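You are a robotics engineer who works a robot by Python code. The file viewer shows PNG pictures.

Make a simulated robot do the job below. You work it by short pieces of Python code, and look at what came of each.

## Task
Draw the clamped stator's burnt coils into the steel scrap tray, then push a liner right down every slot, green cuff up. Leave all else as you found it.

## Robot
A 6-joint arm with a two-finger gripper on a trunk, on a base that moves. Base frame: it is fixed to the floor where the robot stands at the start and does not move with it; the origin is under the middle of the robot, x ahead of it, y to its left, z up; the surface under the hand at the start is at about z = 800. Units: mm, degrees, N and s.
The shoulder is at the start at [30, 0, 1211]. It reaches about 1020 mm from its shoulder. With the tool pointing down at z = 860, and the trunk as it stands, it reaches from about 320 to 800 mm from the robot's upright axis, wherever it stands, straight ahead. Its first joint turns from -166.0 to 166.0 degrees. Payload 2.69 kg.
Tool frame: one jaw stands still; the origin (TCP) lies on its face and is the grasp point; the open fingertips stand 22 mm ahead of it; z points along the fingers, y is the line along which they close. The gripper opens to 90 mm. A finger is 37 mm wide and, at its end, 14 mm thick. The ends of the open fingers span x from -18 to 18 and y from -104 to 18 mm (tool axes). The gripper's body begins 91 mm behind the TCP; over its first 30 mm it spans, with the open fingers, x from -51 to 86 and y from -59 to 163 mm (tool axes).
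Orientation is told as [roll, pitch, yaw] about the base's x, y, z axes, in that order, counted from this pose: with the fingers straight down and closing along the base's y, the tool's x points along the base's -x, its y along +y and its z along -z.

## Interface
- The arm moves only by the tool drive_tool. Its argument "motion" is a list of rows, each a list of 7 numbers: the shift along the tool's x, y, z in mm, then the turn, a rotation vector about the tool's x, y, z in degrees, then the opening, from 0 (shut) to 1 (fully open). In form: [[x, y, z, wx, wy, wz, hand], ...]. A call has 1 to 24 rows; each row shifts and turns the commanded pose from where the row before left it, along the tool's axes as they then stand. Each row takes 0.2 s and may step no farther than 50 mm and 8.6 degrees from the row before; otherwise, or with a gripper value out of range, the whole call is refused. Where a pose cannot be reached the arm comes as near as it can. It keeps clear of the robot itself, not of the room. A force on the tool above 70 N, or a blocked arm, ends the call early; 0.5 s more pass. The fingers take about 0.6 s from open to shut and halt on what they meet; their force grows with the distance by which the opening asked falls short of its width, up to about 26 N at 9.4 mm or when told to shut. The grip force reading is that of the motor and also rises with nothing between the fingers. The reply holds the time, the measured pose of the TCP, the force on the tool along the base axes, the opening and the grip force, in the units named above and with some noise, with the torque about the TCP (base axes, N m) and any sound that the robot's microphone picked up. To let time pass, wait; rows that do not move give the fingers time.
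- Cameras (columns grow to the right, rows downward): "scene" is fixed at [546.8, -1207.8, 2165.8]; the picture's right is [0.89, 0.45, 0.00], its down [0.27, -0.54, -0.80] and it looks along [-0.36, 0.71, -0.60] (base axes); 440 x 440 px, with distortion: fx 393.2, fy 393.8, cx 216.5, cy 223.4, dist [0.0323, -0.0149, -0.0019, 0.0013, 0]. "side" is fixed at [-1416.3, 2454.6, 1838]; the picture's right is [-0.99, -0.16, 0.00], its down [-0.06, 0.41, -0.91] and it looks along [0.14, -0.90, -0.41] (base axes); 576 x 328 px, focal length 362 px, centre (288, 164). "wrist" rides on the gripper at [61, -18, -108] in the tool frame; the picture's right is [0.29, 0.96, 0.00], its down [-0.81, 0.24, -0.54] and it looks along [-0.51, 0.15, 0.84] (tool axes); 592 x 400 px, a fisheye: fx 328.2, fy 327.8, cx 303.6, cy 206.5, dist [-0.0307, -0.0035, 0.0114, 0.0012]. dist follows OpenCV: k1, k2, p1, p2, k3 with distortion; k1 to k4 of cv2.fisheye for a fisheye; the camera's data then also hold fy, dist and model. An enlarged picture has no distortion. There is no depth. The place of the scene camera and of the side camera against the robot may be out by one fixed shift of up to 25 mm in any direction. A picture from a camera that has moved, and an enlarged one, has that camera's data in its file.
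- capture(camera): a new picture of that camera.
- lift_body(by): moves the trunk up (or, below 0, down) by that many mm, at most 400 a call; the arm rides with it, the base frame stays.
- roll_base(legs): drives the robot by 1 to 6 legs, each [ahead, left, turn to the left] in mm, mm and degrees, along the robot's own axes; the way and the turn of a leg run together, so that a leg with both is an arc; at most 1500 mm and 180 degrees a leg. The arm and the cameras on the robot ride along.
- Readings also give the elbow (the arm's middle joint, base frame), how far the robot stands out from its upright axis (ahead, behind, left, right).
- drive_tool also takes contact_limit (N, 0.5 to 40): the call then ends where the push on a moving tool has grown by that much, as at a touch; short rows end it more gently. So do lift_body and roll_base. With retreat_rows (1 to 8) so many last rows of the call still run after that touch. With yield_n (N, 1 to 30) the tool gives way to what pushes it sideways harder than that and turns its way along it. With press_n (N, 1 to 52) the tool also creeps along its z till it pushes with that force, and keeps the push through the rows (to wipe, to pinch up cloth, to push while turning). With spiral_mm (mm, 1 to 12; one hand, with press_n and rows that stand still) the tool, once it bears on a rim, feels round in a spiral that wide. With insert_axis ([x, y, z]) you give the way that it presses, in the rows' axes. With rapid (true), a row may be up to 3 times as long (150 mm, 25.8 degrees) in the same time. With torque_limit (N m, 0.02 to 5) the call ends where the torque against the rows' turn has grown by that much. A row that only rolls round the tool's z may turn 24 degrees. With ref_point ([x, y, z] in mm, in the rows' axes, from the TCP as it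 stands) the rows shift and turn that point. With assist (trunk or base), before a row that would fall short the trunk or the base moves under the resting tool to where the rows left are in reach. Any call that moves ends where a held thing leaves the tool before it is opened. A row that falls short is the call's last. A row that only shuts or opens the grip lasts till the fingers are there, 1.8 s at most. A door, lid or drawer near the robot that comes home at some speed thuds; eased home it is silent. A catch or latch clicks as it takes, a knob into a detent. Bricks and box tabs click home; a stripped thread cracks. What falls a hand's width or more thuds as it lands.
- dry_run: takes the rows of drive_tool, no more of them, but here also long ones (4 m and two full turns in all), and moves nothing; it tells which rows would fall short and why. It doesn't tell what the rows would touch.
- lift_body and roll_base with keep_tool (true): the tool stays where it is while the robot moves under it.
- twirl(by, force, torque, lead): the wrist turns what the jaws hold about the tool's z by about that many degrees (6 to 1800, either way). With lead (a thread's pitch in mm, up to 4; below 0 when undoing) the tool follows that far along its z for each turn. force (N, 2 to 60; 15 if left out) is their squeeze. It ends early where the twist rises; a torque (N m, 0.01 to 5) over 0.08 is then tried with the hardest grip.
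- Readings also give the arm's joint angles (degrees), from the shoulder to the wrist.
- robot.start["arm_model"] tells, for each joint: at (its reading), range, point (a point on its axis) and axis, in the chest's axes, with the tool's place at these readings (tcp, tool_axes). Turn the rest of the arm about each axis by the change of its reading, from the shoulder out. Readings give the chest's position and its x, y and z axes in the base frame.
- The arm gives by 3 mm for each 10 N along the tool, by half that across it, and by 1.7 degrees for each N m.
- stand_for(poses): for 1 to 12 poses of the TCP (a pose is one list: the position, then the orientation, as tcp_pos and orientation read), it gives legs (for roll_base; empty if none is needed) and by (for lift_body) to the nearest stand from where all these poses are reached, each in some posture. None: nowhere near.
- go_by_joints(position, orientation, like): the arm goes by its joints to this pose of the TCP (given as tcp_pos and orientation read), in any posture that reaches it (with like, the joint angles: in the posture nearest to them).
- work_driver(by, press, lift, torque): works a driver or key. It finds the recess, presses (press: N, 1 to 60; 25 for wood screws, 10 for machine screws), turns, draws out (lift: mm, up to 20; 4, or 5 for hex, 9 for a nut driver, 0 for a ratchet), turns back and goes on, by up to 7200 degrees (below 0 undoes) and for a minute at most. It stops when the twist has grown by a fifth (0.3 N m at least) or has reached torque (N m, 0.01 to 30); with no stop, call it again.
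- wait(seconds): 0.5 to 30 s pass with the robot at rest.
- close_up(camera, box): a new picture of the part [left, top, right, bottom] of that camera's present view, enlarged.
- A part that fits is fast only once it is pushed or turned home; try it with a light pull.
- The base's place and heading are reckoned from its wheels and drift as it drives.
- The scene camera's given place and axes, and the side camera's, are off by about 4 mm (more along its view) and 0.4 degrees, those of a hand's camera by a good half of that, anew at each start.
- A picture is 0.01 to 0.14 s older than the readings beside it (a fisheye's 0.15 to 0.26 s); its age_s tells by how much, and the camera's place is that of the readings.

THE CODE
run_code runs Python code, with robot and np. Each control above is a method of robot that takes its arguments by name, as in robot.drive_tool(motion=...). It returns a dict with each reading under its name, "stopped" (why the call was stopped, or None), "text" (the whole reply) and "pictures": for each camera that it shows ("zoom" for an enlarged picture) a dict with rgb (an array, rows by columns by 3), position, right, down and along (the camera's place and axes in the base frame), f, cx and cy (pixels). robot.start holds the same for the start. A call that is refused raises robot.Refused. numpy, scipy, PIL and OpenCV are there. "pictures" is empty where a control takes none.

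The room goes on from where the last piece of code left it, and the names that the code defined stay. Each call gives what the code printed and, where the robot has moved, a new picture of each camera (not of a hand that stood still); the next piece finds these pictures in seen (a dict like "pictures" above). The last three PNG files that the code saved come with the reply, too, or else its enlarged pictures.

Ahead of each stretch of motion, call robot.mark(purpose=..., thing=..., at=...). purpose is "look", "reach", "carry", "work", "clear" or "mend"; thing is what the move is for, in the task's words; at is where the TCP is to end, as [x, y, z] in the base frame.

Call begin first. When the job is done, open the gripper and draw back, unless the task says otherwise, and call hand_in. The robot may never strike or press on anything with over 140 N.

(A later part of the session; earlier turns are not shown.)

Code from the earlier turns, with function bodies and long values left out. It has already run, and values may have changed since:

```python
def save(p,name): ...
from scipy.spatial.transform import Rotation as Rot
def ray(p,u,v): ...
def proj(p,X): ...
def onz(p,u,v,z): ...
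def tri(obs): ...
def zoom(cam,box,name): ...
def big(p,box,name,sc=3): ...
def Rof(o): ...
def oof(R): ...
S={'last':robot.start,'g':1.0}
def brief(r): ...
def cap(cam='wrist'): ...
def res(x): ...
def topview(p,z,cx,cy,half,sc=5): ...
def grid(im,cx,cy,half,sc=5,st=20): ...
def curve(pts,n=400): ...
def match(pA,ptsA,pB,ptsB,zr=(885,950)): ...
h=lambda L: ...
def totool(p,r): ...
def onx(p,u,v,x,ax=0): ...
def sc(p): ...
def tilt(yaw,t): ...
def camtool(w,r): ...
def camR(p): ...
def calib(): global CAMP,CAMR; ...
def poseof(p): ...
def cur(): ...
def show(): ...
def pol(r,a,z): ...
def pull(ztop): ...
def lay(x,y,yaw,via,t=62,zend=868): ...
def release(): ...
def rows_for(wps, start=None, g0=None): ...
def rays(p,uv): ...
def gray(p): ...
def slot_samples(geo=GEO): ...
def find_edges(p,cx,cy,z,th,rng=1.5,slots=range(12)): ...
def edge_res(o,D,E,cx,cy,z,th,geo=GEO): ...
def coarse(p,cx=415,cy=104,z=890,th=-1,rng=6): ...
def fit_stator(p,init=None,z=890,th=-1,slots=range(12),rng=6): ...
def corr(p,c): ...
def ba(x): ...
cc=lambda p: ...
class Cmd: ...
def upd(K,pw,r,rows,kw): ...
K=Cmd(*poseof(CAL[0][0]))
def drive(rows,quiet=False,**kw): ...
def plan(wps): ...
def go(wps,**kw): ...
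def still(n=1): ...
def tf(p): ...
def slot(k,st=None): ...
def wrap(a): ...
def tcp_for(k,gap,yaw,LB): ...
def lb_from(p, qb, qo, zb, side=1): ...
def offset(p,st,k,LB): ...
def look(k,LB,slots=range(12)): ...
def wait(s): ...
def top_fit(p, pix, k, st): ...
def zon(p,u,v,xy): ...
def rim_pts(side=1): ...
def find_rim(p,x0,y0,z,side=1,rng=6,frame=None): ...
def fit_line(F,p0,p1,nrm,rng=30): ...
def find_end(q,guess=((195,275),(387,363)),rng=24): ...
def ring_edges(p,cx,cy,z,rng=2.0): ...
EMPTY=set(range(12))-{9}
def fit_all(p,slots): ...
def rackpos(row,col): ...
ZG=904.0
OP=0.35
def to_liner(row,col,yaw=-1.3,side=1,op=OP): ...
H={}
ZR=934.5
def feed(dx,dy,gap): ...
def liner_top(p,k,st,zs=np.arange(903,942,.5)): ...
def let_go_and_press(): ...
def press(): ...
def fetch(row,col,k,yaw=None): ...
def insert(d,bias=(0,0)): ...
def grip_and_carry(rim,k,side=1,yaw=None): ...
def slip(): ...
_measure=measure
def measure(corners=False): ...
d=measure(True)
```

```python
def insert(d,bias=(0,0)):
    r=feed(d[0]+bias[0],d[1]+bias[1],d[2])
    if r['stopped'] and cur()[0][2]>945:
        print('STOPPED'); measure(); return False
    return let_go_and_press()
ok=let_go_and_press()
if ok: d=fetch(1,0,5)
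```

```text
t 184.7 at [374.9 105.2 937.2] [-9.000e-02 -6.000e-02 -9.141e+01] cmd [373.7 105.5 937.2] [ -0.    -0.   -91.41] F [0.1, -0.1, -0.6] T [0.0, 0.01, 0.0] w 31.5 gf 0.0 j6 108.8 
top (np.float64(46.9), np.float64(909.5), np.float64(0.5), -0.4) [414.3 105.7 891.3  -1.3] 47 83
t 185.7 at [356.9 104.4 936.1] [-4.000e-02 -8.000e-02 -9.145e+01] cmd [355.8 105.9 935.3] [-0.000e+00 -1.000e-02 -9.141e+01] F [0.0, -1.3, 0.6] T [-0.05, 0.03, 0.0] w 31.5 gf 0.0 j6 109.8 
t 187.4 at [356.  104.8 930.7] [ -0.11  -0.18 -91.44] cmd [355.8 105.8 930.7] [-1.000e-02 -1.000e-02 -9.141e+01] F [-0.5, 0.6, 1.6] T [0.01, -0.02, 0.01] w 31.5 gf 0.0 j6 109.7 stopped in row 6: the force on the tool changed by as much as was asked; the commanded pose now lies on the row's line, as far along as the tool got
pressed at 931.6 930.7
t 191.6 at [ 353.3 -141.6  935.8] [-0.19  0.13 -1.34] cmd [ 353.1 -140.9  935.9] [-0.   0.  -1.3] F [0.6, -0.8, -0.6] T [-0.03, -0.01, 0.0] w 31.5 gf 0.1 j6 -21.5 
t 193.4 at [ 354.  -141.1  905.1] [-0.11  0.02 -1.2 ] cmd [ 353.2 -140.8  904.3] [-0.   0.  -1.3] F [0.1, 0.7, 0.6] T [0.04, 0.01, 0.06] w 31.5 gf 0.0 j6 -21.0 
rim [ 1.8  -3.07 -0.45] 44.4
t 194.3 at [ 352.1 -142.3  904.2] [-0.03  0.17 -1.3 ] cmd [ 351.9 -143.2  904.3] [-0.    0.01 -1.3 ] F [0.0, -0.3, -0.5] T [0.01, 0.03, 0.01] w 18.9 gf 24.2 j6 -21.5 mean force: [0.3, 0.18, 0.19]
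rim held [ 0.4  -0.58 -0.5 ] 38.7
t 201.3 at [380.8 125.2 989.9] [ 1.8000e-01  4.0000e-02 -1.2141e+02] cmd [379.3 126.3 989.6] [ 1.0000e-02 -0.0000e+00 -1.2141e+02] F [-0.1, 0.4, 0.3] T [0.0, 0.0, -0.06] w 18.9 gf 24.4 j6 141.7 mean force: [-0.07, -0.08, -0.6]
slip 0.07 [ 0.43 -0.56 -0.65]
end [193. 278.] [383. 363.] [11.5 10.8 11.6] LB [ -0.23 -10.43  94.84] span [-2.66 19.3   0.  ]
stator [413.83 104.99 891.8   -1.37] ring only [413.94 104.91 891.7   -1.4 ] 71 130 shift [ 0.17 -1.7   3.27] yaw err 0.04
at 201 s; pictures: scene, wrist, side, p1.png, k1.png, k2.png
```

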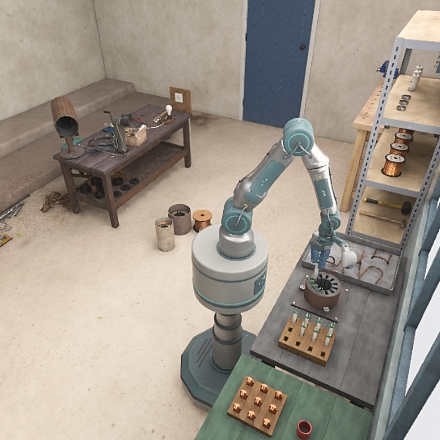

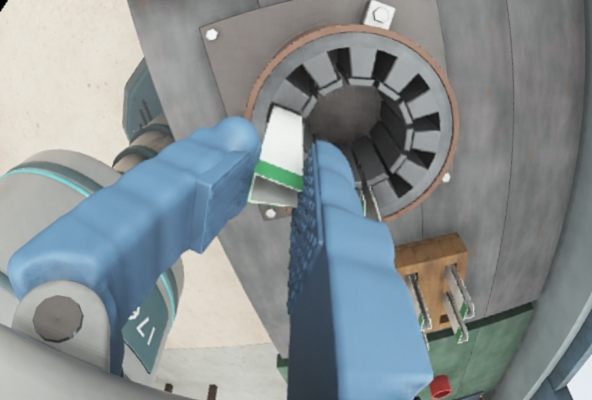

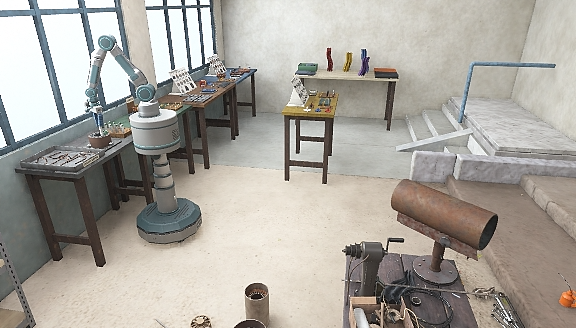

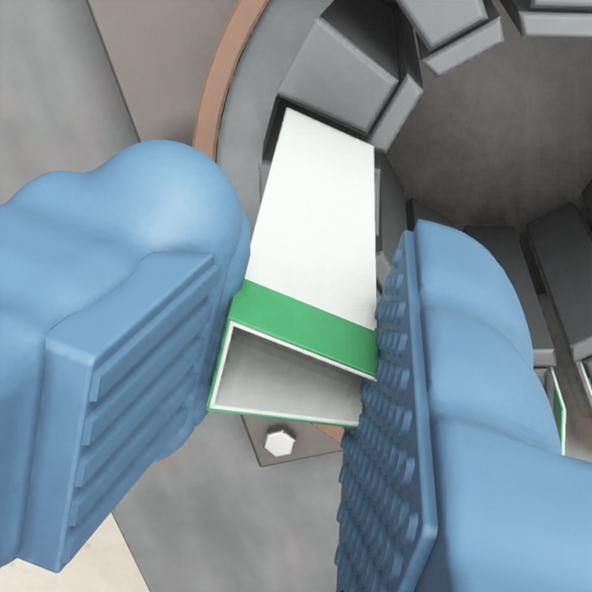

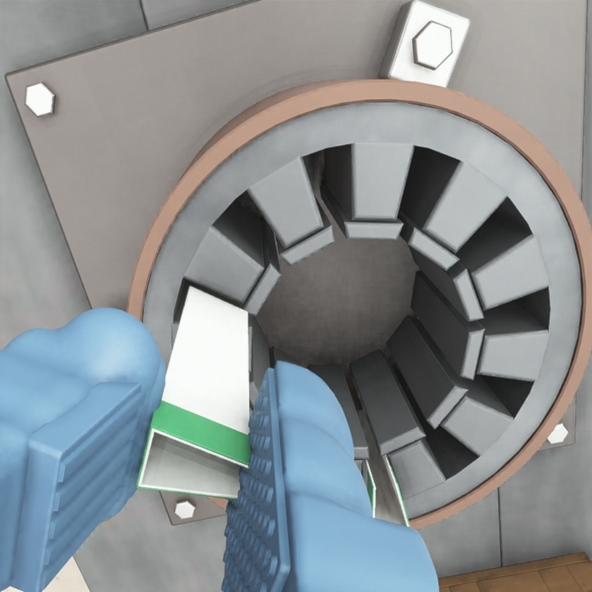

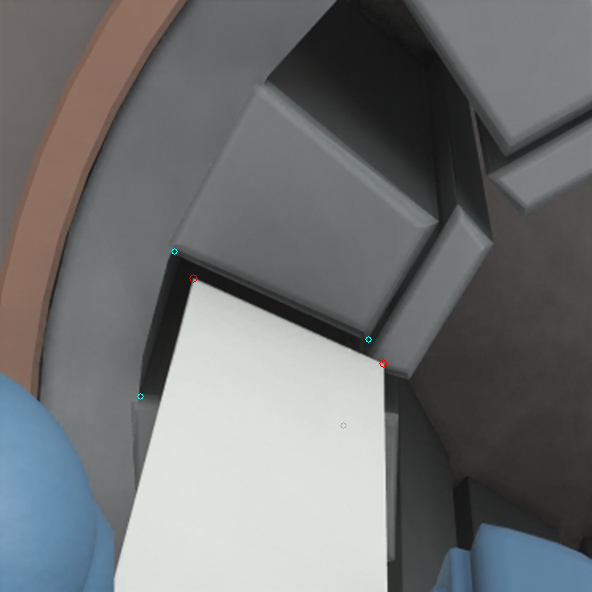

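```python
ok=insert(d*[1,0.75,1])
```

```text
t 205.3 at [379.3 127.  937.2] [ 2.1000e-01  2.0000e-02 -1.2131e+02] cmd [378.4 127.  937.2] [ 2.0000e-02 -0.0000e+00 -1.2141e+02] F [-0.2, 0.1, -0.3] T [0.0, 0.04, 0.03] w 18.9 gf 23.5 j6 142.3 stopped in row 16: the force on the tool changed by as much as was asked; the commanded pose now lies on the row's line, as far along as the tool got
t 206.3 at [380.3 126.4 936.7] [   0.17   -0.13 -121.34] cmd [379.3 126.5 937. ] [ 2.0000e-02 -0.0000e+00 -1.2141e+02] F [0.0, -0.7, -0.2] T [-0.01, -0.01, -0.01] w 31.6 gf 0.1 j6 142.1 
top (np.float64(51.8), np.float64(909.5), np.float64(0.5), -0.4) [414.2 105.1 891.8  -1.2] 51 82
t 207.3 at [363.6 134.9 934.3] [ 2.0000e-01 -9.0000e-02 -1.2139e+02] cmd [363.9 135.8 934.8] [ 2.0000e-02 -1.0000e-02 -1.2141e+02] F [-0.3, -0.2, 0.8] T [-0.04, 0.0, 0.02] w 31.6 gf 0.0 j6 144.8 
t 209.0 at [365.  133.9 931.3] [   0.23   -0.18 -121.34] cmd [364.  135.7 931.3] [ 3.0000e-02 -1.0000e-02 -1.2141e+02] F [-0.6, 0.1, 0.9] T [-0.03, 0.0, -0.01] w 31.6 gf 0.0 j6 144.6 stopped in row 6: the force on the tool changed by as much as was asked; the commanded pose now lies on the row's line, as far along as the tool got
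pressed at 931.8 931.3
at 209 s; pictures: scene, wrist, side, k1.png
```

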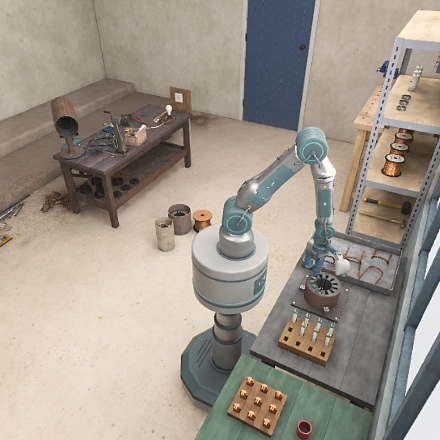

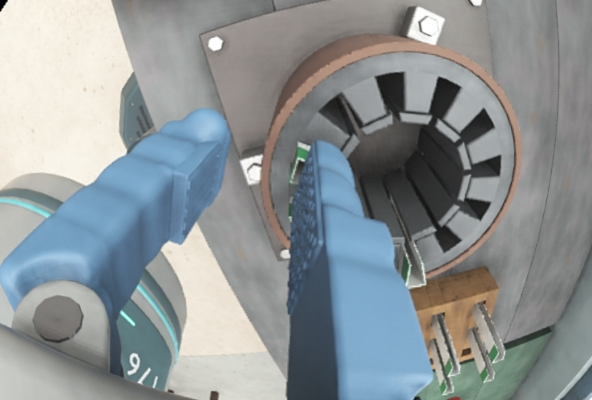

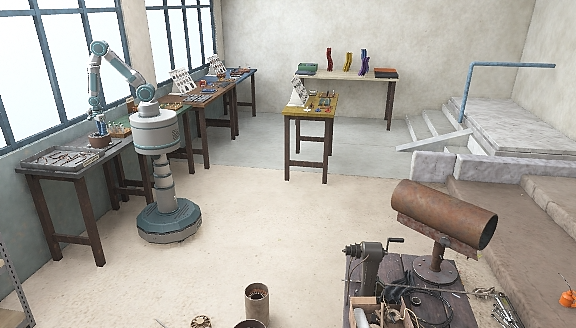

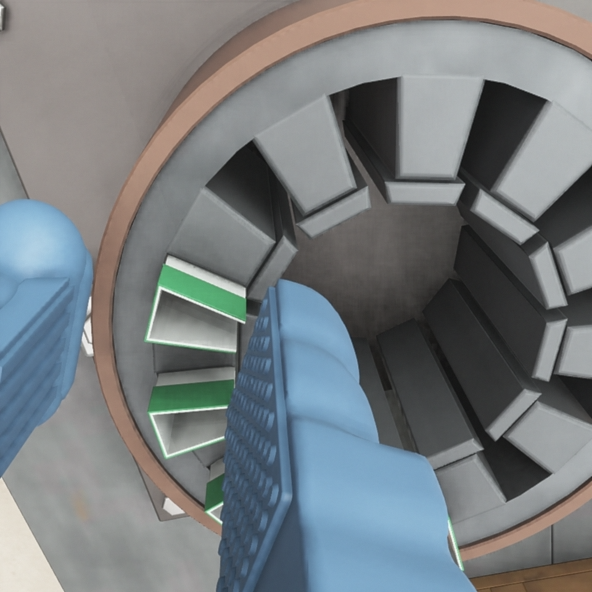

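```python
np.set_printoptions(suppress=True)
def plan2(wps,dmax=8.4):
    p,R=K.P.copy(),K.R.copy(); rows=[]; g=S['g']
    for w in wps:
        P=np.array(w[0],float); R1=R if w[1] is None else Rof(w[1]); g=g if w[2] is None else w[2]
        rv=Rot.from_matrix(R.T@R1).as_rotvec(); n=max(1,int(np.ceil(np.linalg.norm(P-p)/w[3])),int(np.ceil(np.degrees(np.linalg.norm(rv))/dmax))); Rc=R
        for i in range(n):
            rows.append([float(v) for v in(*(Rc.T@(P-p)/n),*np.degrees(rv/n),g)]); Rc=Rc@Rot.from_rotvec(rv/n).as_matrix()
        p,R=P,R1
    return rows
def flow(wps,nstill=0):
    for dm in(8.4,10,12,14,16,18,20):
        rows=plan2(wps,dm)+[[0,0,0,0,0,0,plan2(wps,dm)[-1][6]]]*nstill
        if len(rows)<=24: break
    t=robot.dry_run(motion=rows)['text']
    if 'every row' not in t: print(t); return None
    return drive(rows,**({'rapid':True} if dm>8.4 else {}))
def unwrapped_yaw():
    y=oof(K.R)[2]; J=S['last']['joint angles']; est=-J[6]-J[0]
    return y+360*round((est-y)/360)
def to_liner(row,col,yaw=-1.3,side=1,op=OP):
    p0=rackpos(row,col); ty=np.array([-np.sin(np.radians(yaw)),np.cos(np.radians(yaw))])
    if side<0: p0=p0+ty*19.6
    G=np.r_[p0+ty*3.5,ZG]; P=K.P.copy(); y0=unwrapped_yaw()
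    robot.mark(purpose='reach',thing='liner',at=list(G))
    mid=lambda f:P[:2]+(G[:2]-P[:2])*f; yy=lambda f:[0,0,y0+(yaw-y0)*f]
    r=flow([([*mid(0.01),950],yy(0.02),op,20),([*mid(.48),968],yy(.5),op,45),([*mid(.93),958],yy(.97),op,45),([*G[:2],945],yy(1),op,15),([*G[:2],937],yy(1),op,8)])
    if r is None or r['stopped']: return
    r=go([(G,[0,0,yaw],op,5)],contact_limit=3)
    p=zoom('wrist',[190,80,370,260],'p1.png'); P,R=cur()
    v,s_=find_rim(p,0,-3.5 if side>0 else -23.1,P[2]-907,side=side); print('rim',v.round(2),round(s_,1)); return v
rim=to_liner(0,0,yaw=-181.3,side=-1)
```

```text
t 212.5 at [ 354.7 -118.5  938. ] [  0.14   0.19 178.65] cmd [ 353.8 -117.5  937.4] [  0.01   0.01 178.7 ] F [0.7, 0.0, 0.5] T [0.02, 0.0, -0.01] w 31.6 gf 0.0 j6 161.7 
t 214.4 at [ 353.6 -118.8  902.9] [  0.1    0.17 178.59] cmd [ 353.7 -117.5  903.7] [  0.    0.  178.7] F [0.3, -0.2, -0.3] T [-0.02, 0.0, 0.02] w 31.6 gf 0.0 j6 161.6 
rim [  0.63 -24.63   0.64] 34.8
at 214 s; pictures: scene, wrist, side, p1.png
```

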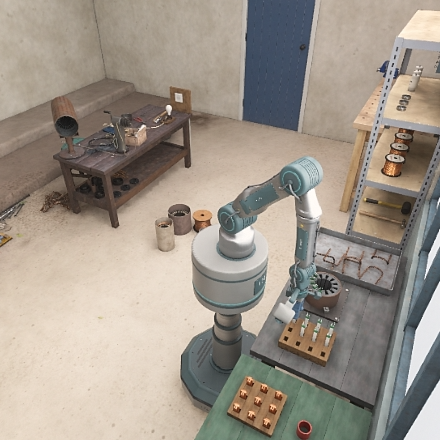

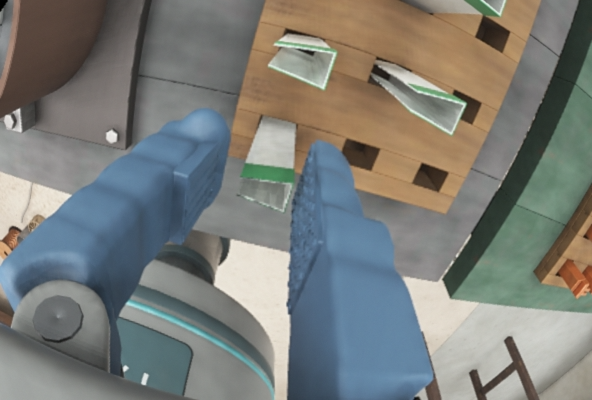

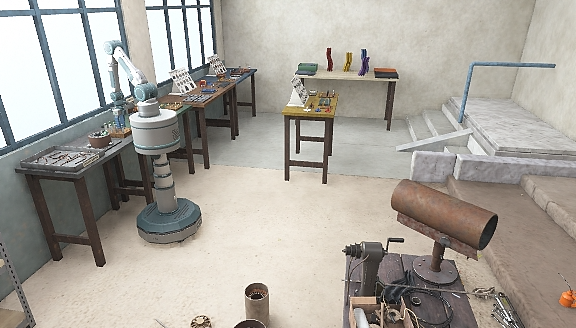

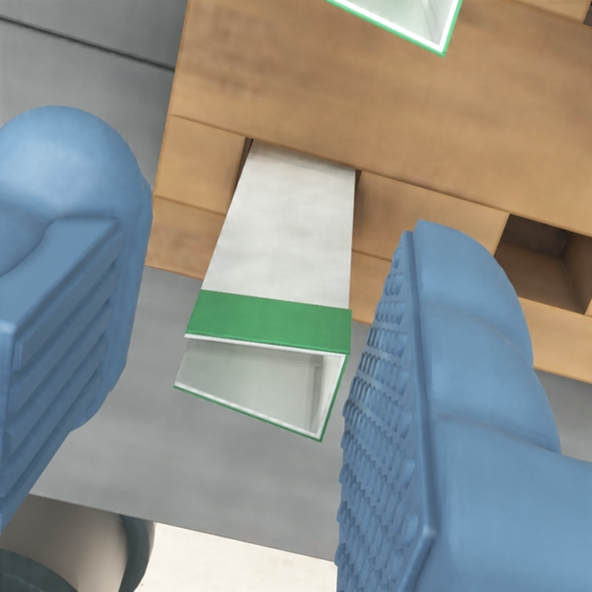

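```python
def grip_and_carry(rim,k,side=1,yaw=None):
    dy=rim[1]+0.6 if side>0 else rim[1]+19.6+0.4
    r=drive([[rim[0]-0.5,dy,0,0,0,0,S['g']],[0,0,0,0,0,0,0.1],[0,0,0,0,0,0,0.1]])
    p=zoom('wrist',[190,80,370,260],'p1.png'); P,R=cur(); z=(P[2]+K.P[2])/2
    v,s_=find_rim(p,0,-0.5 if side>0 else -20,z-907,side=side,rng=3); print('rim held',v.round(2),round(s_,1))
    if not 16<r['grip_width']<22: print('bad grip'); return
    H.update(zb=97.5+z-907,rim=v,side=side,k=k,ztop=z-907)
    H['LB']=np.array([v[0]-0.6,-10.3,H['zb']])
    y0=unwrapped_yaw()
    if yaw is None: yaw=wrap(slot(k)[1]+90*side)
    H['yaw']=yaw
    T=tcp_for(k,4,yaw,H['LB'])
    robot.mark(purpose='carry',thing='liner',at=list(T))
    P=K.P.copy(); mid=lambda f:P[:2]+(T[:2]-P[:2])*f; yy=lambda f:[0,0,y0+(yaw-y0)*f]
    up=[([P[0],P[1],P[2]+10],None,None,10),([P[0],P[1],P[2]+42],None,None,16),([P[0],P[1],1016],None,None,36)]
    over=[([*mid(.05),1027],yy(.04),None,45),([*mid(.5),1032],yy(.52),None,45),([*mid(.93),1028],yy(.98),None,45),([*T[:2],1018],yy(1),None,14),(T+[0,0,8],yy(1),None,11),(T,yy(1),None,4)]
    if abs(yaw-y0)<70: r=flow(up+over,3)
    else:
        r=go(up)
        if r['stopped']: return
        r=flow(over,3)
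    if r is None or r['stopped']: return
    return measure(True)
d=grip_and_carry(rim,4,side=-1)
```

```text
t 215.3 at [ 353.9 -113.6  902.7] [ -0.     0.05 178.66] cmd [ 353.9 -112.9  903.4] [  0.     0.01 178.7 ] F [0.7, 0.7, 0.4] T [0.0, 0.02, -0.01] w 19.0 gf 24.4 j6 162.2 mean force: [-0.09, 0.12, -0.14]
rim held [  0.69 -20.12   0.33] 29.9
t 216.8 at [ 354.3 -113.9 1015.4] [  0.12   0.04 178.54] cmd [ 353.9 -113.  1015.9] [  0.     0.01 178.69] F [0.2, 0.1, -0.4] T [0.02, 0.03, -0.03] w 19.0 gf 24.1 j6 162.3 
t 222.2 at [383.5 159.2 987.2] [-0.05 -0.06 28.32] cmd [384.3 158.8 988.6] [-0.01  0.   28.59] F [-0.5, -0.9, -0.7] T [0.03, 0.03, 0.02] w 19.0 gf 24.0 j6 -3.7 mean force: [0.12, 0.08, -0.04]
slip 0.07 [  0.73 -19.88   0.97]
end [185. 304.] [393. 334.] [8.  5.9 5.7] LB [  0.32 -10.48  93.62] span [ 2.75 19.46  0.  ]
stator [412.91 103.86 891.65  -1.26] ring only [412.93 103.88 891.82  -1.4 ] 27 7 shift [ 0.5  -1.52  1.9 ] yaw err 0.42
at 222 s; pictures: scene, wrist, side, p1.png, k1.png, k2.png
```

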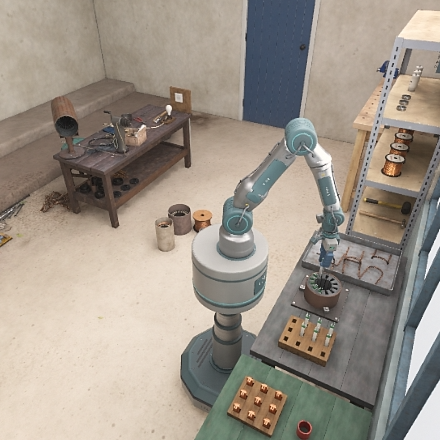

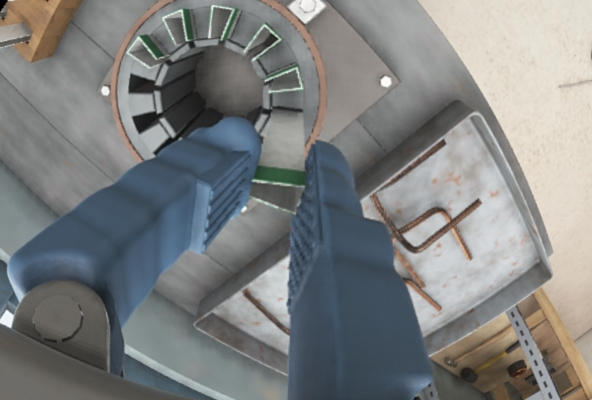

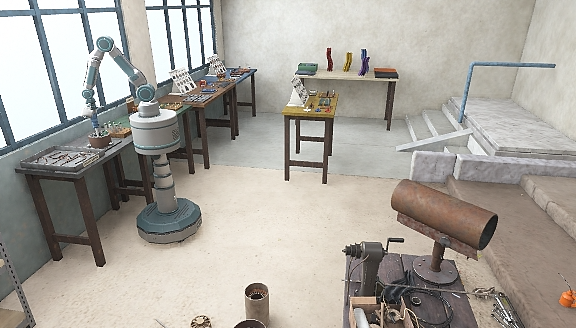

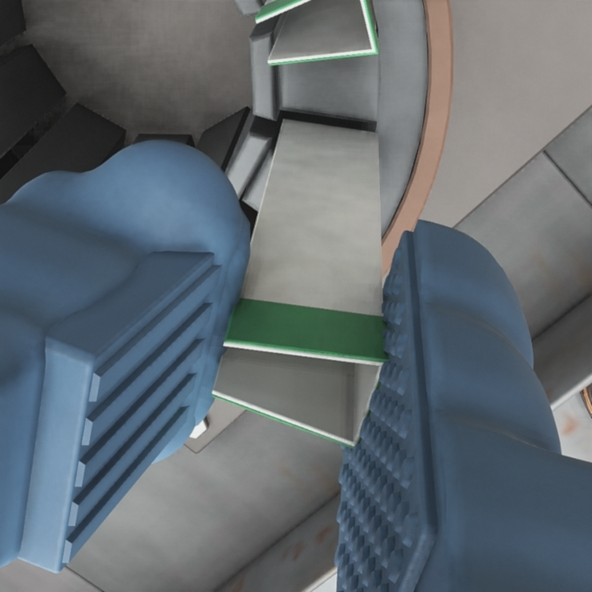

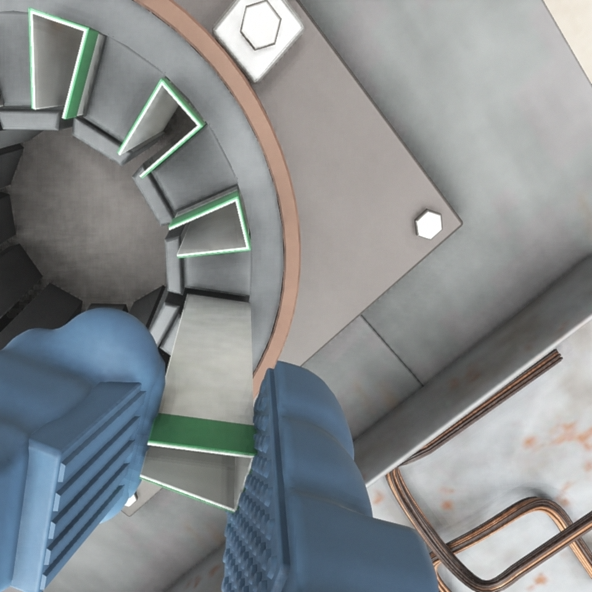

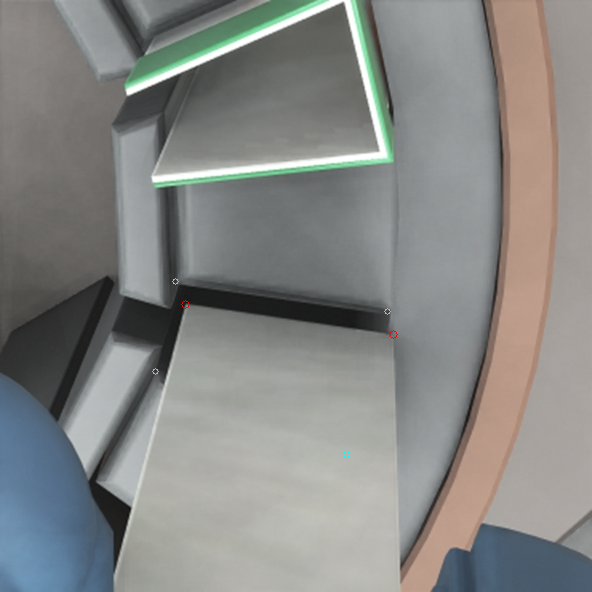

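```python
p=zoom('wrist',[100,0,340,240],'k1.png'); x,xr,nq,ne=fit_all(p,EMPTY); d=offset(p,x,4,H['LB']); print(x.round(2),xr.round(2),nq,ne,d.round(2))
if abs(d[0])<1.5 and abs(d[1]+1.5)<0.8:
    r=feed(d[0],d[1]*0.8,d[2])
    p=zoom('wrist',[100,0,340,240],'k1.png'); x,xr,nq,ne=fit_all(p,EMPTY); d=offset(p,x,4,H['LB']); print(x.round(2),xr.round(2),nq,ne,d.round(2))
    q=zoom('wrist',[250,70,330,150],'k2.png')
```

```text
[412.92 104.02 891.21  -1.13] [412.93 104.   891.2   -1.4 ] 79 48 [ 0.53 -1.38  2.34]
t 224.8 at [384.7 158.3 963.7] [ 0.17 -0.02 28.28] cmd [384.4 157.6 963.7] [-0.    0.   28.58] F [-1.4, 1.4, -0.2] T [0.1, 0.09, 0.02] w 19.0 gf 23.8 j6 -4.6 stopped in row 11: the force on the tool changed by as much as was asked; the commanded pose now lies on the row's line, as far along as the tool got
[414.03 105.5  890.86  -1.12] [414.04 105.49 890.85  -1.4 ] 75 34 [ -0.62   0.45 -20.82]
at 225 s; pictures: scene, wrist, side, k1.png, k2.png
```

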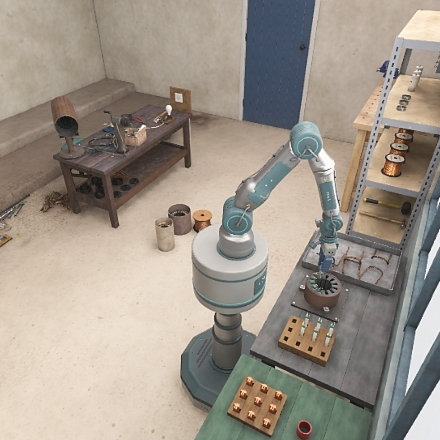

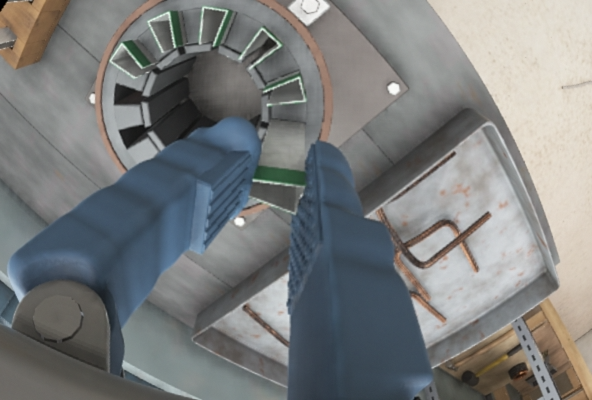

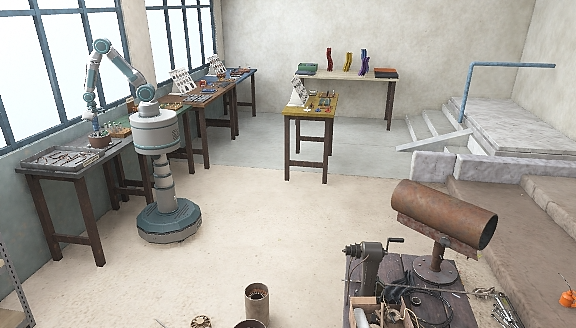

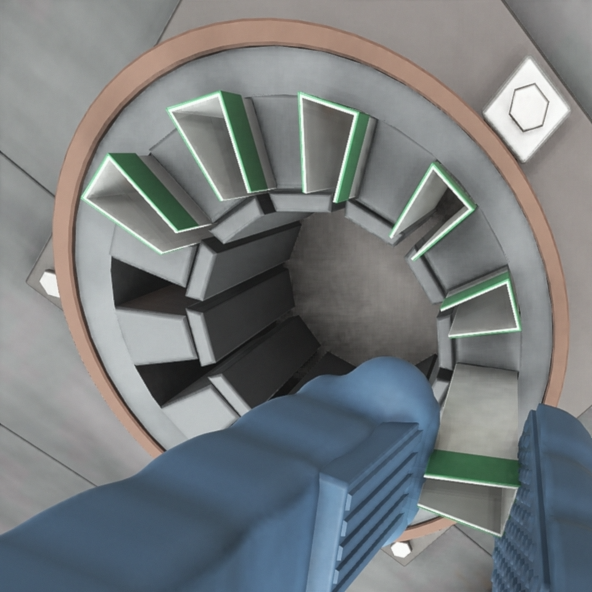

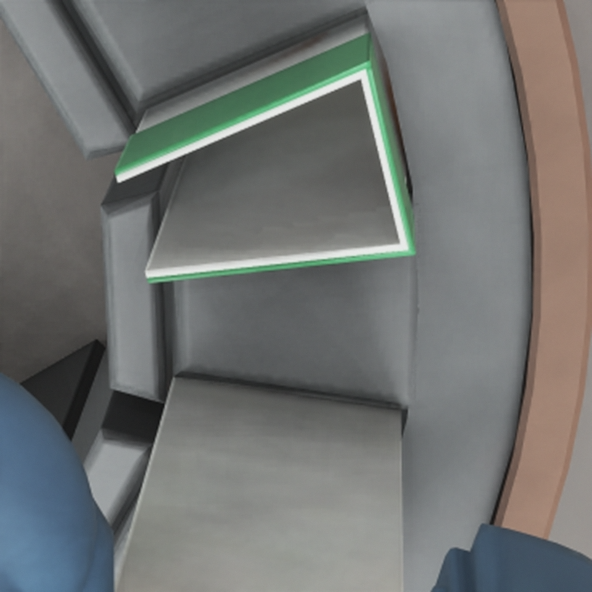

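```python
def feed_on(dx,dy):
    P=K.P+K.R@[dx,dy,0]
    return go([([P[0],P[1],P[2]-4],None,None,5),([P[0],P[1],ZR],None,None,5)],contact_limit=8)
def let_go_and_press():
    k=H['k']; side=H['side']
    robot.mark(purpose='clear',thing='liner',at=list(K.P+K.R@[0,1,0]))
    r=drive([[0,0,0,0,0,0,OP],[0,1,0,0,0,0,OP],[0,0,0,0,0,0,OP]])
    EMPTY.discard(k)
    p=zoom('wrist',[200,40,440,280] if side>0 else [110,10,350,250],'k1.png'); x,xr,nq,ne=fit_all(p,EMPTY); b=liner_top(p,k,x); print('top',[float(v) for v in b],x.round(1),nq,ne)
    if b[1]-x[2]>21 or b[0]<12: print('NOT DOWN?'); return False
    return press()
r=feed_on(-0.3,0.8)
if cur()[0][2]<945: ok=let_go_and_press()
```

```text
t 226.6 at [384.  159.8 934. ] [-0.14 -0.13 28.25] cmd [384.2 158.6 934.3] [-0.01 -0.   28.58] F [0.3, -0.1, 0.4] T [-0.03, 0.03, 0.0] w 19.0 gf 23.4 j6 -3.3 
t 228.0 at [383.5 160.7 933.7] [-0.21  0.08 28.68] cmd [383.7 159.6 934.1] [-0.01 -0.   28.58] F [-1.1, -0.3, 0.5] T [0.01, 0.0, -0.01] w 31.6 gf 0.2 j6 -3.6 
top [38.8, 909.5, 0.5, 0.4] [412.7 105.7 889.8  -1.4] 39 54
t 229.0 at [392.9 142.9 936.4] [-0.1  -0.06 28.67] cmd [392.4 143.7 935.3] [-0.01 -0.   28.58] F [-0.7, 0.4, 0.8] T [-0.02, 0.01, 0.02] w 31.6 gf 0.0 j6 -6.8 
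t 230.7 at [390.5 143.8 931.5] [-0.15  0.08 28.76] cmd [392.2 143.7 931.5] [-0.02  0.   28.59] F [-0.2, -0.8, 1.6] T [0.01, -0.01, -0.02] w 31.6 gf 0.0 j6 -6.4 stopped in row 6: the force on the tool changed by as much as was asked; the commanded pose now lies on the row's line, as far along as the tool got
pressed at 931.4 931.5
at 231 s; pictures: scene, wrist, side, k1.png
```

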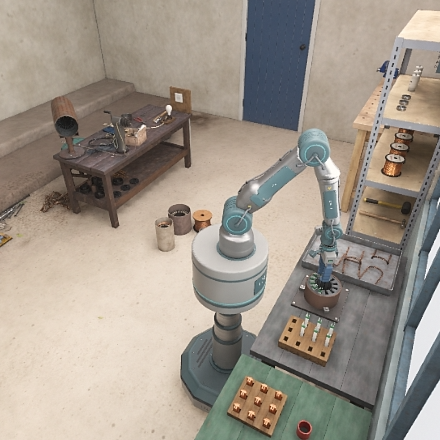

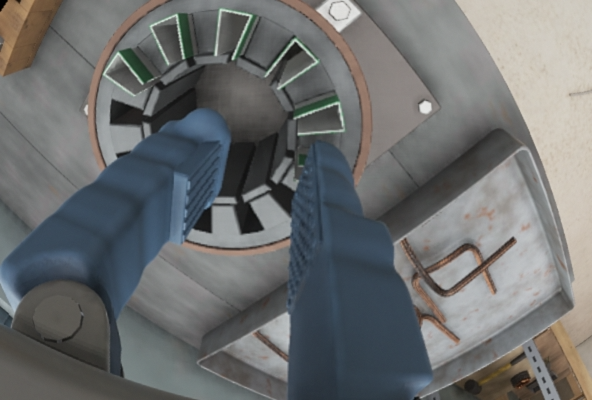

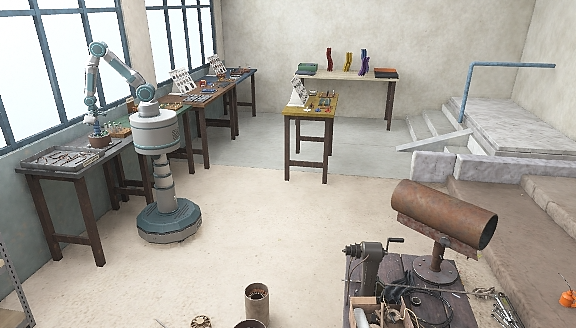

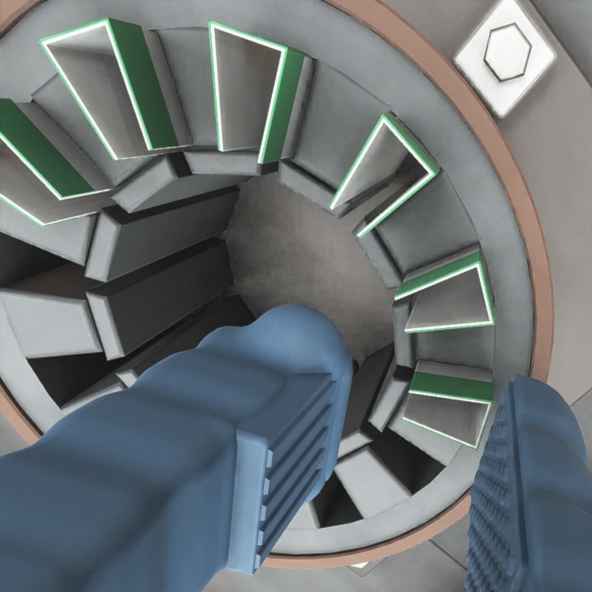

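```python
def feed(dx,dy,gap):
    g=S['g']; P=K.P+K.R@[dx,dy,0]
    robot.mark(purpose='work',thing='liner',at=[P[0],P[1],ZR])
    n=int(np.ceil((gap+3)/1.5)); rest=K.P[2]-ZR-0.5-1.5*n; m=int(np.ceil(rest/5))
    dn=K.R.T@[0,0,-1]
    rows=[[dx+dn[0]*.5,dy+dn[1]*.5,0.5,0,0,0,g]]+[[*(dn*1.5),0,0,0,g]]*n+[[*(dn*rest/m),0,0,0,g]]*m
    return drive([[float(v) for v in w] for w in rows],contact_limit=5)
d=fetch(1,1,3,yaw=178.6)
```

```text
t 234.0 at [ 402.8 -140.6  936.8] [ 0.21 -0.09 -1.17] cmd [ 403.1 -141.8  936.9] [ 0.01 -0.   -1.3 ] F [0.4, -0.6, -0.2] T [-0.02, 0.01, 0.01] w 31.6 gf 0.0 j6 -20.5 
t 235.7 at [ 403.3 -141.4  903.3] [ 0.37 -0.03 -1.26] cmd [ 403.1 -141.9  903.8] [ 0.01 -0.   -1.3 ] F [0.0, 0.2, -0.2] T [0.02, 0.02, -0.04] w 31.6 gf 0.0 j6 -21.0 
rim [ 1.39 -2.91 -0.02] 54.2
t 236.8 at [ 402.8 -144.5  901.9] [ 0.28  0.02 -1.34] cmd [ 402.2 -144.2  903.3] [ 0.02 -0.   -1.3 ] F [-0.4, -0.4, 0.8] T [-0.04, -0.02, 0.0] w 18.6 gf 24.6 j6 -21.3 mean force: [-0.04, 0.47, 1.01]
rim held [-0.   -0.52 -0.51] 52.4
t 238.3 at [ 402.8 -144.1 1017.8] [ 0.26  0.03 -1.2 ] cmd [ 402.3 -144.2 1016.3] [ 0.02  0.   -1.29] F [0.4, 0.4, -0.8] T [-0.01, 0.02, -0.02] w 18.6 gf 24.5 j6 -20.7 
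t 243.5 at [415.8 145.3 988.9] [ -0.25  -0.04 178.43] cmd [415.  145.5 988.6] [ -0.01  -0.   178.59] F [0.4, -0.8, 0.0] T [-0.01, -0.01, -0.04] w 18.6 gf 24.2 j6 -158.4 mean force: [0.07, -0.27, 0.08]
slip 0.25 [ 0.15 -0.59 -0.35]
end [194. 286.] [385. 373.] [10.8 10.5 10.4] LB [ -0.58 -10.12  93.35] span [-2.79 19.31  0.  ]
stator [413.69 104.03 892.57  -1.22] ring only [413.63 104.05 892.75  -1.4 ] 57 91 shift [-0.64  1.29  3.  ] yaw err 0.35
at 244 s; pictures: scene, wrist, side, p1.png, k1.png, k2.png
```

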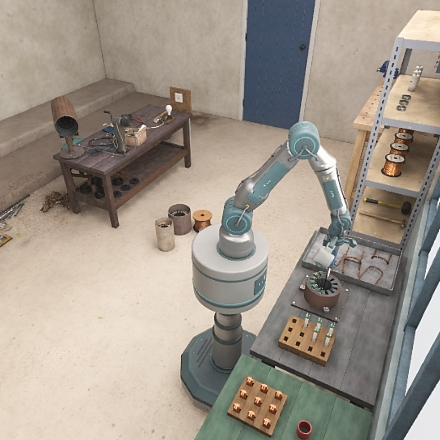

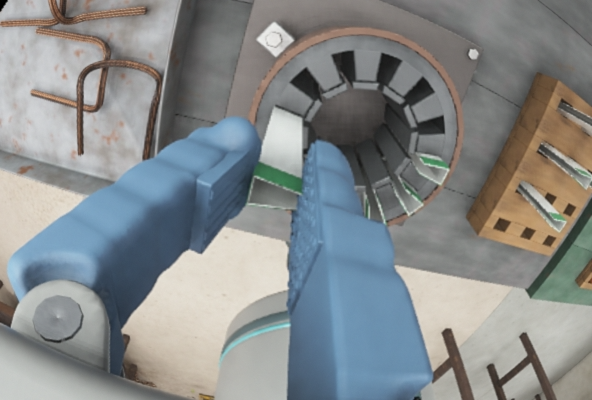

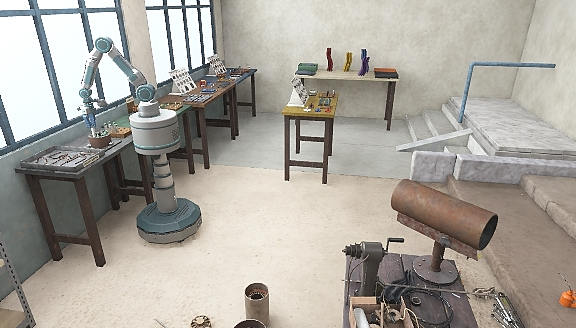

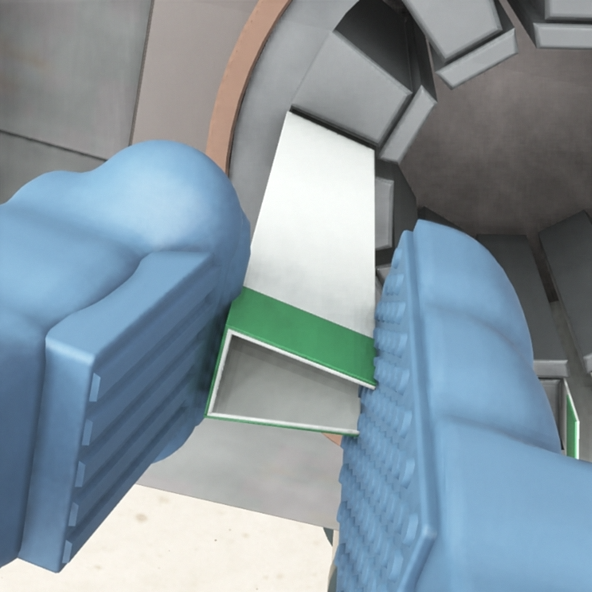

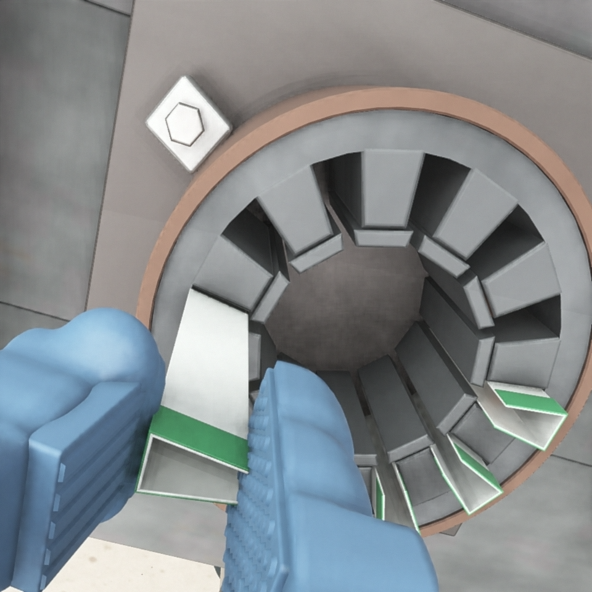

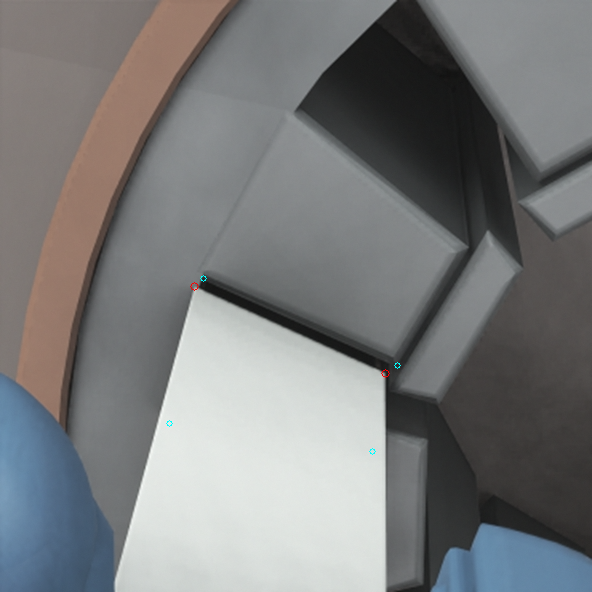

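```python
ok=insert(d*[0.8,0.85,1])
```

```text
t 246.1 at [413.9 144.2 969.4] [ -0.59   0.32 178.5 ] cmd [414.5 144.4 969.4] [ -0.01   0.   178.59] F [0.9, 3.1, 0.3] T [0.21, -0.06, -0.01] w 18.6 gf 24.1 j6 -159.3 stopped in row 10: the force on the tool changed by as much as was asked; the commanded pose now lies on the row's line, as far along as the tool got
STOPPED
stator [412.4  105.02 891.19  -1.17] ring only [412.56 105.07 891.53  -1.4 ] 8 85 shift [ -0.66  -0.38 -15.05] yaw err 0.33
at 246 s; pictures: scene, wrist, side, k1.png, k2.png
```

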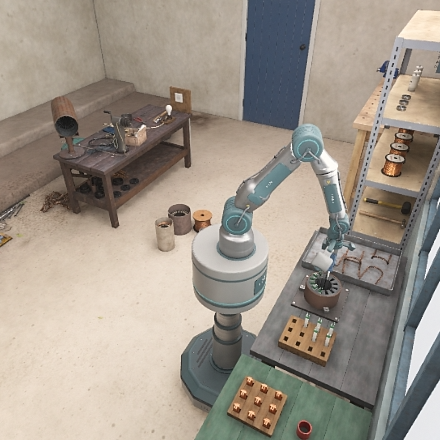

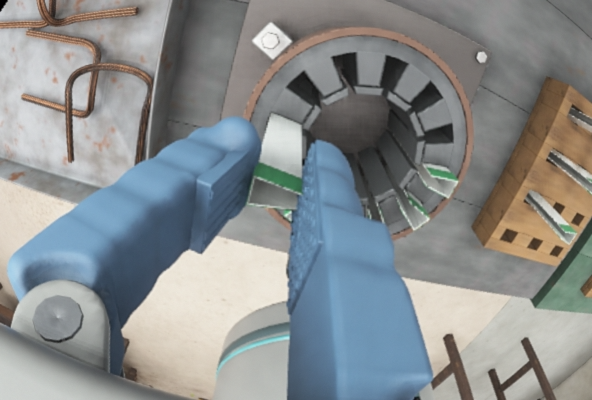

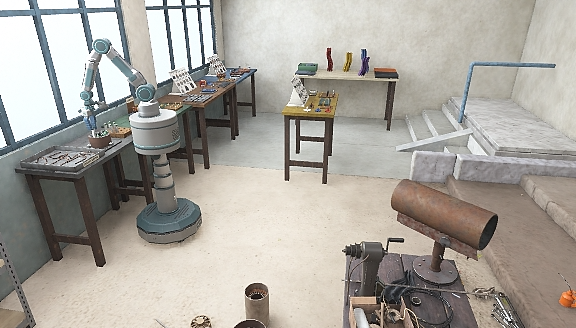

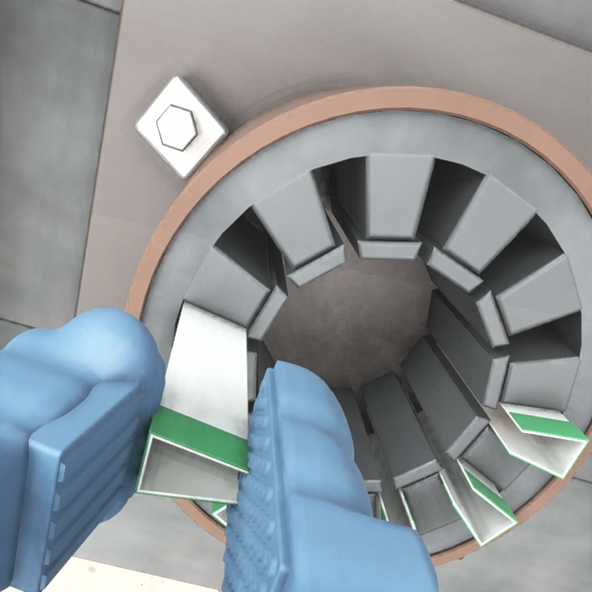

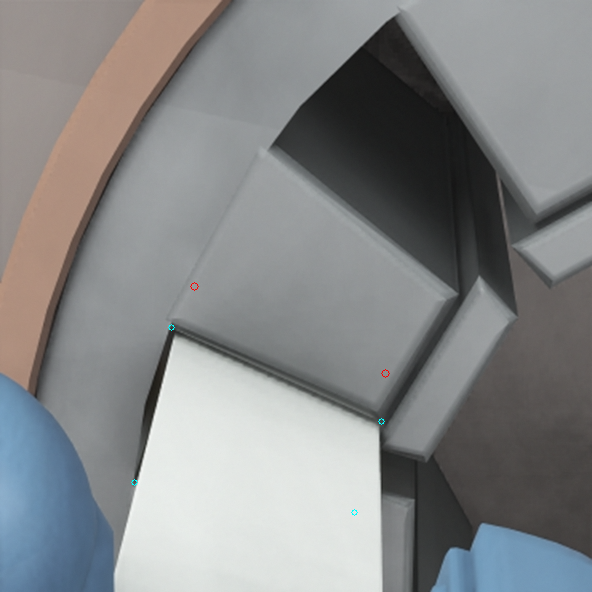

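```python
r=feed_on(0.2,-1.1)
if cur()[0][2]<945: ok=let_go_and_press()
def feed(dx,dy,gap,back=0.6):
    g=S['g']; P=K.P+K.R@[dx,dy,0]
    robot.mark(purpose='work',thing='liner',at=[P[0],P[1],ZR])
    n=int(np.ceil((gap+3)/1.5)); rest=K.P[2]-ZR-0.5-1.5*n; m=int(np.ceil(rest/5))
    dn=K.R.T@[0,0,-1]
    rows=[[dx+dn[0]*.5,dy+dn[1]*.5,0.5,0,0,0,g]]+[[*(dn*1.5),0,0,0,g]]*n
    rows+=[[*(dn*rest/m-(np.array([dx,dy,0])*back/2 if i<2 else 0)),0,0,0,g] for i in range(m)]
    return drive([[float(v) for v in w] for w in rows],contact_limit=5)
```

```text
t 248.1 at [415.6 145.1 934.7] [ -0.25   0.08 178.56] cmd [414.7 145.5 934.5] [ -0.01   0.   178.59] F [-0.2, 5.2, 2.0] T [0.27, 0.01, 0.0] w 18.6 gf 24.2 j6 -158.8 
t 250.4 at [414.3 144.1 933.4] [  0.16   0.14 178.49] cmd [414.7 144.5 934. ] [ -0.01   0.01 178.59] F [-1.0, 0.1, 0.2] T [-0.03, 0.01, -0.01] w 31.3 gf 0.1 j6 -157.0 
top [47.1, 909.5, 1.0, -0.4] [412.6 106.  891.   -1.2] 40 59
t 251.3 at [415.  160.3 936.2] [  0.25   0.06 178.48] cmd [415.1 162.2 935.4] [ -0.     0.01 178.59] F [-0.8, 0.2, 0.5] T [-0.01, -0.02, -0.01] w 31.3 gf 0.0 j6 -154.5 
t 253.0 at [414.7 162.1 932.3] [  0.23   0.05 178.59] cmd [415.1 162.3 932.3] [  0.     0.01 178.59] F [-0.1, 0.8, 1.3] T [-0.01, 0.03, 0.0] w 31.3 gf 0.0 j6 -154.6 stopped in row 6: the force on the tool changed by as much as was asked; the commanded pose now lies on the row's line, as far along as the tool got
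pressed at 933.0 932.3
at 253 s; pictures: scene, wrist, side, k1.png
```

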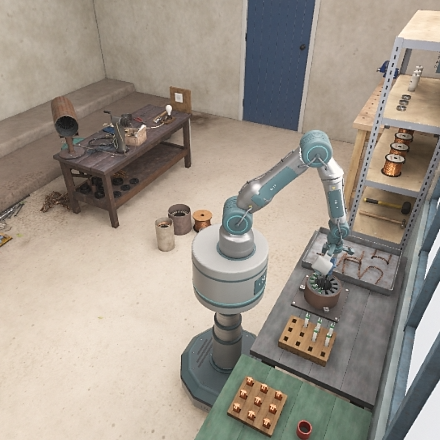

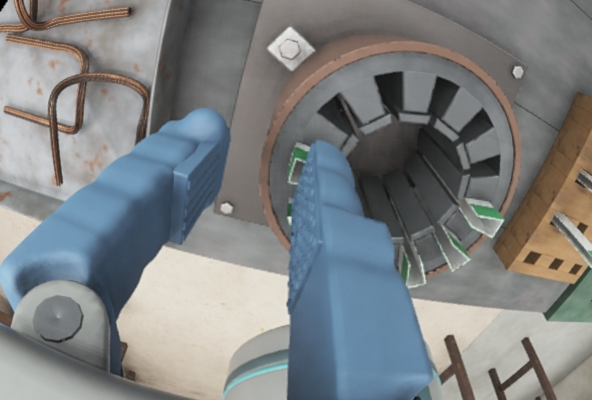

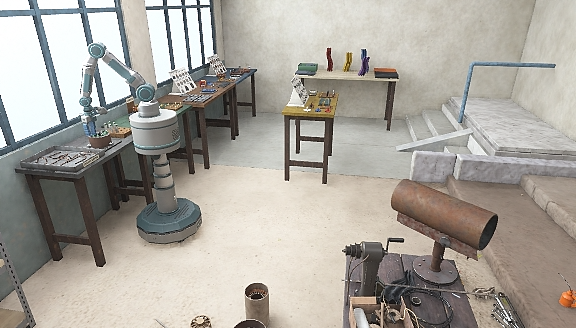

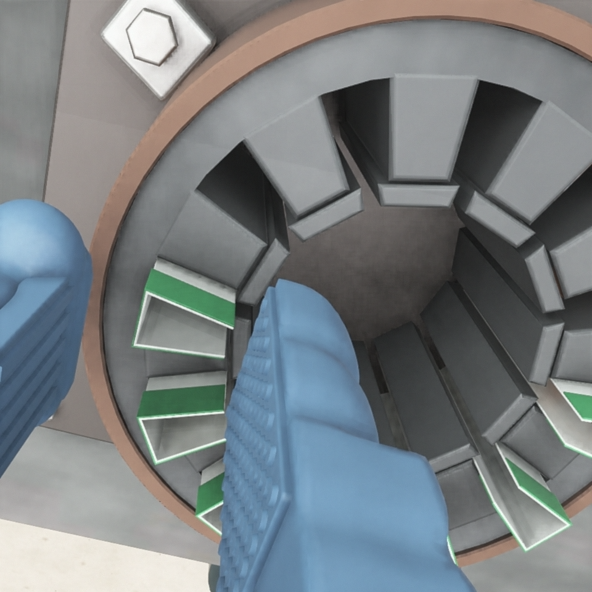

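```python
d=fetch(1,2,2)
```

```text
t 258.3 at [ 452.9 -142.4  935.8] [ 0.25  0.22 -1.12] cmd [ 453.1 -143.   936.4] [ 0.01  0.01 -1.3 ] F [-0.3, -0.2, 0.3] T [0.07, 0.02, -0.01] w 31.3 gf 0.1 j6 -17.7 
t 260.1 at [ 452.5 -143.6  903.2] [ 0.14  0.35 -1.11] cmd [ 453.1 -143.1  903.7] [ 0.    0.01 -1.3 ] F [-0.4, -0.6, 0.0] T [-0.02, 0.02, -0.01] w 31.3 gf 0.1 j6 -17.8 
rim [ 0.64 -3.11 -0.02] 56.7
t 261.0 at [ 450.8 -146.2  904. ] [ 0.23  0.27 -1.08] cmd [ 452.7 -145.7  903.8] [ 0.01  0.02 -1.3 ] F [0.8, 0.3, 0.6] T [-0.01, 0.0, 0.02] w 18.6 gf 24.1 j6 -18.3 mean force: [-0.37, 0.24, 0.4]
rim held [-0.27 -0.63 -0.55] 39.8
t 262.5 at [ 453.4 -144.3 1013.4] [ 0.21  0.17 -1.13] cmd [ 452.7 -145.5 1015.5] [ 0.01  0.02 -1.29] F [0.2, -0.4, 0.0] T [0.01, 0.03, -0.01] w 18.6 gf 24.3 j6 -17.9 
t 267.5 at [434.  137.7 990. ] [  0.08   0.02 148.72] cmd [435.  139.1 989.9] [ -0.    0.  148.6] F [0.9, 0.9, 0.3] T [-0.01, -0.01, -0.02] w 18.6 gf 23.9 j6 -129.5 mean force: [-0.15, 0.01, -0.12]
slip 0.17 [-0.17 -0.66 -0.47]
end [189. 286.] [381. 372.] [ 8.9  8.3 10.1] LB [ -1.01 -10.51  94.58] span [-2.75 19.43  0.  ]
stator [412.33 102.85 892.05  -1.14] ring only [412.31 102.86 892.18  -1.4 ] 60 73 shift [0.43 0.85 3.39] yaw err 0.14
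at 268 s; pictures: scene, wrist, side, p1.png, k1.png, k2.png
```

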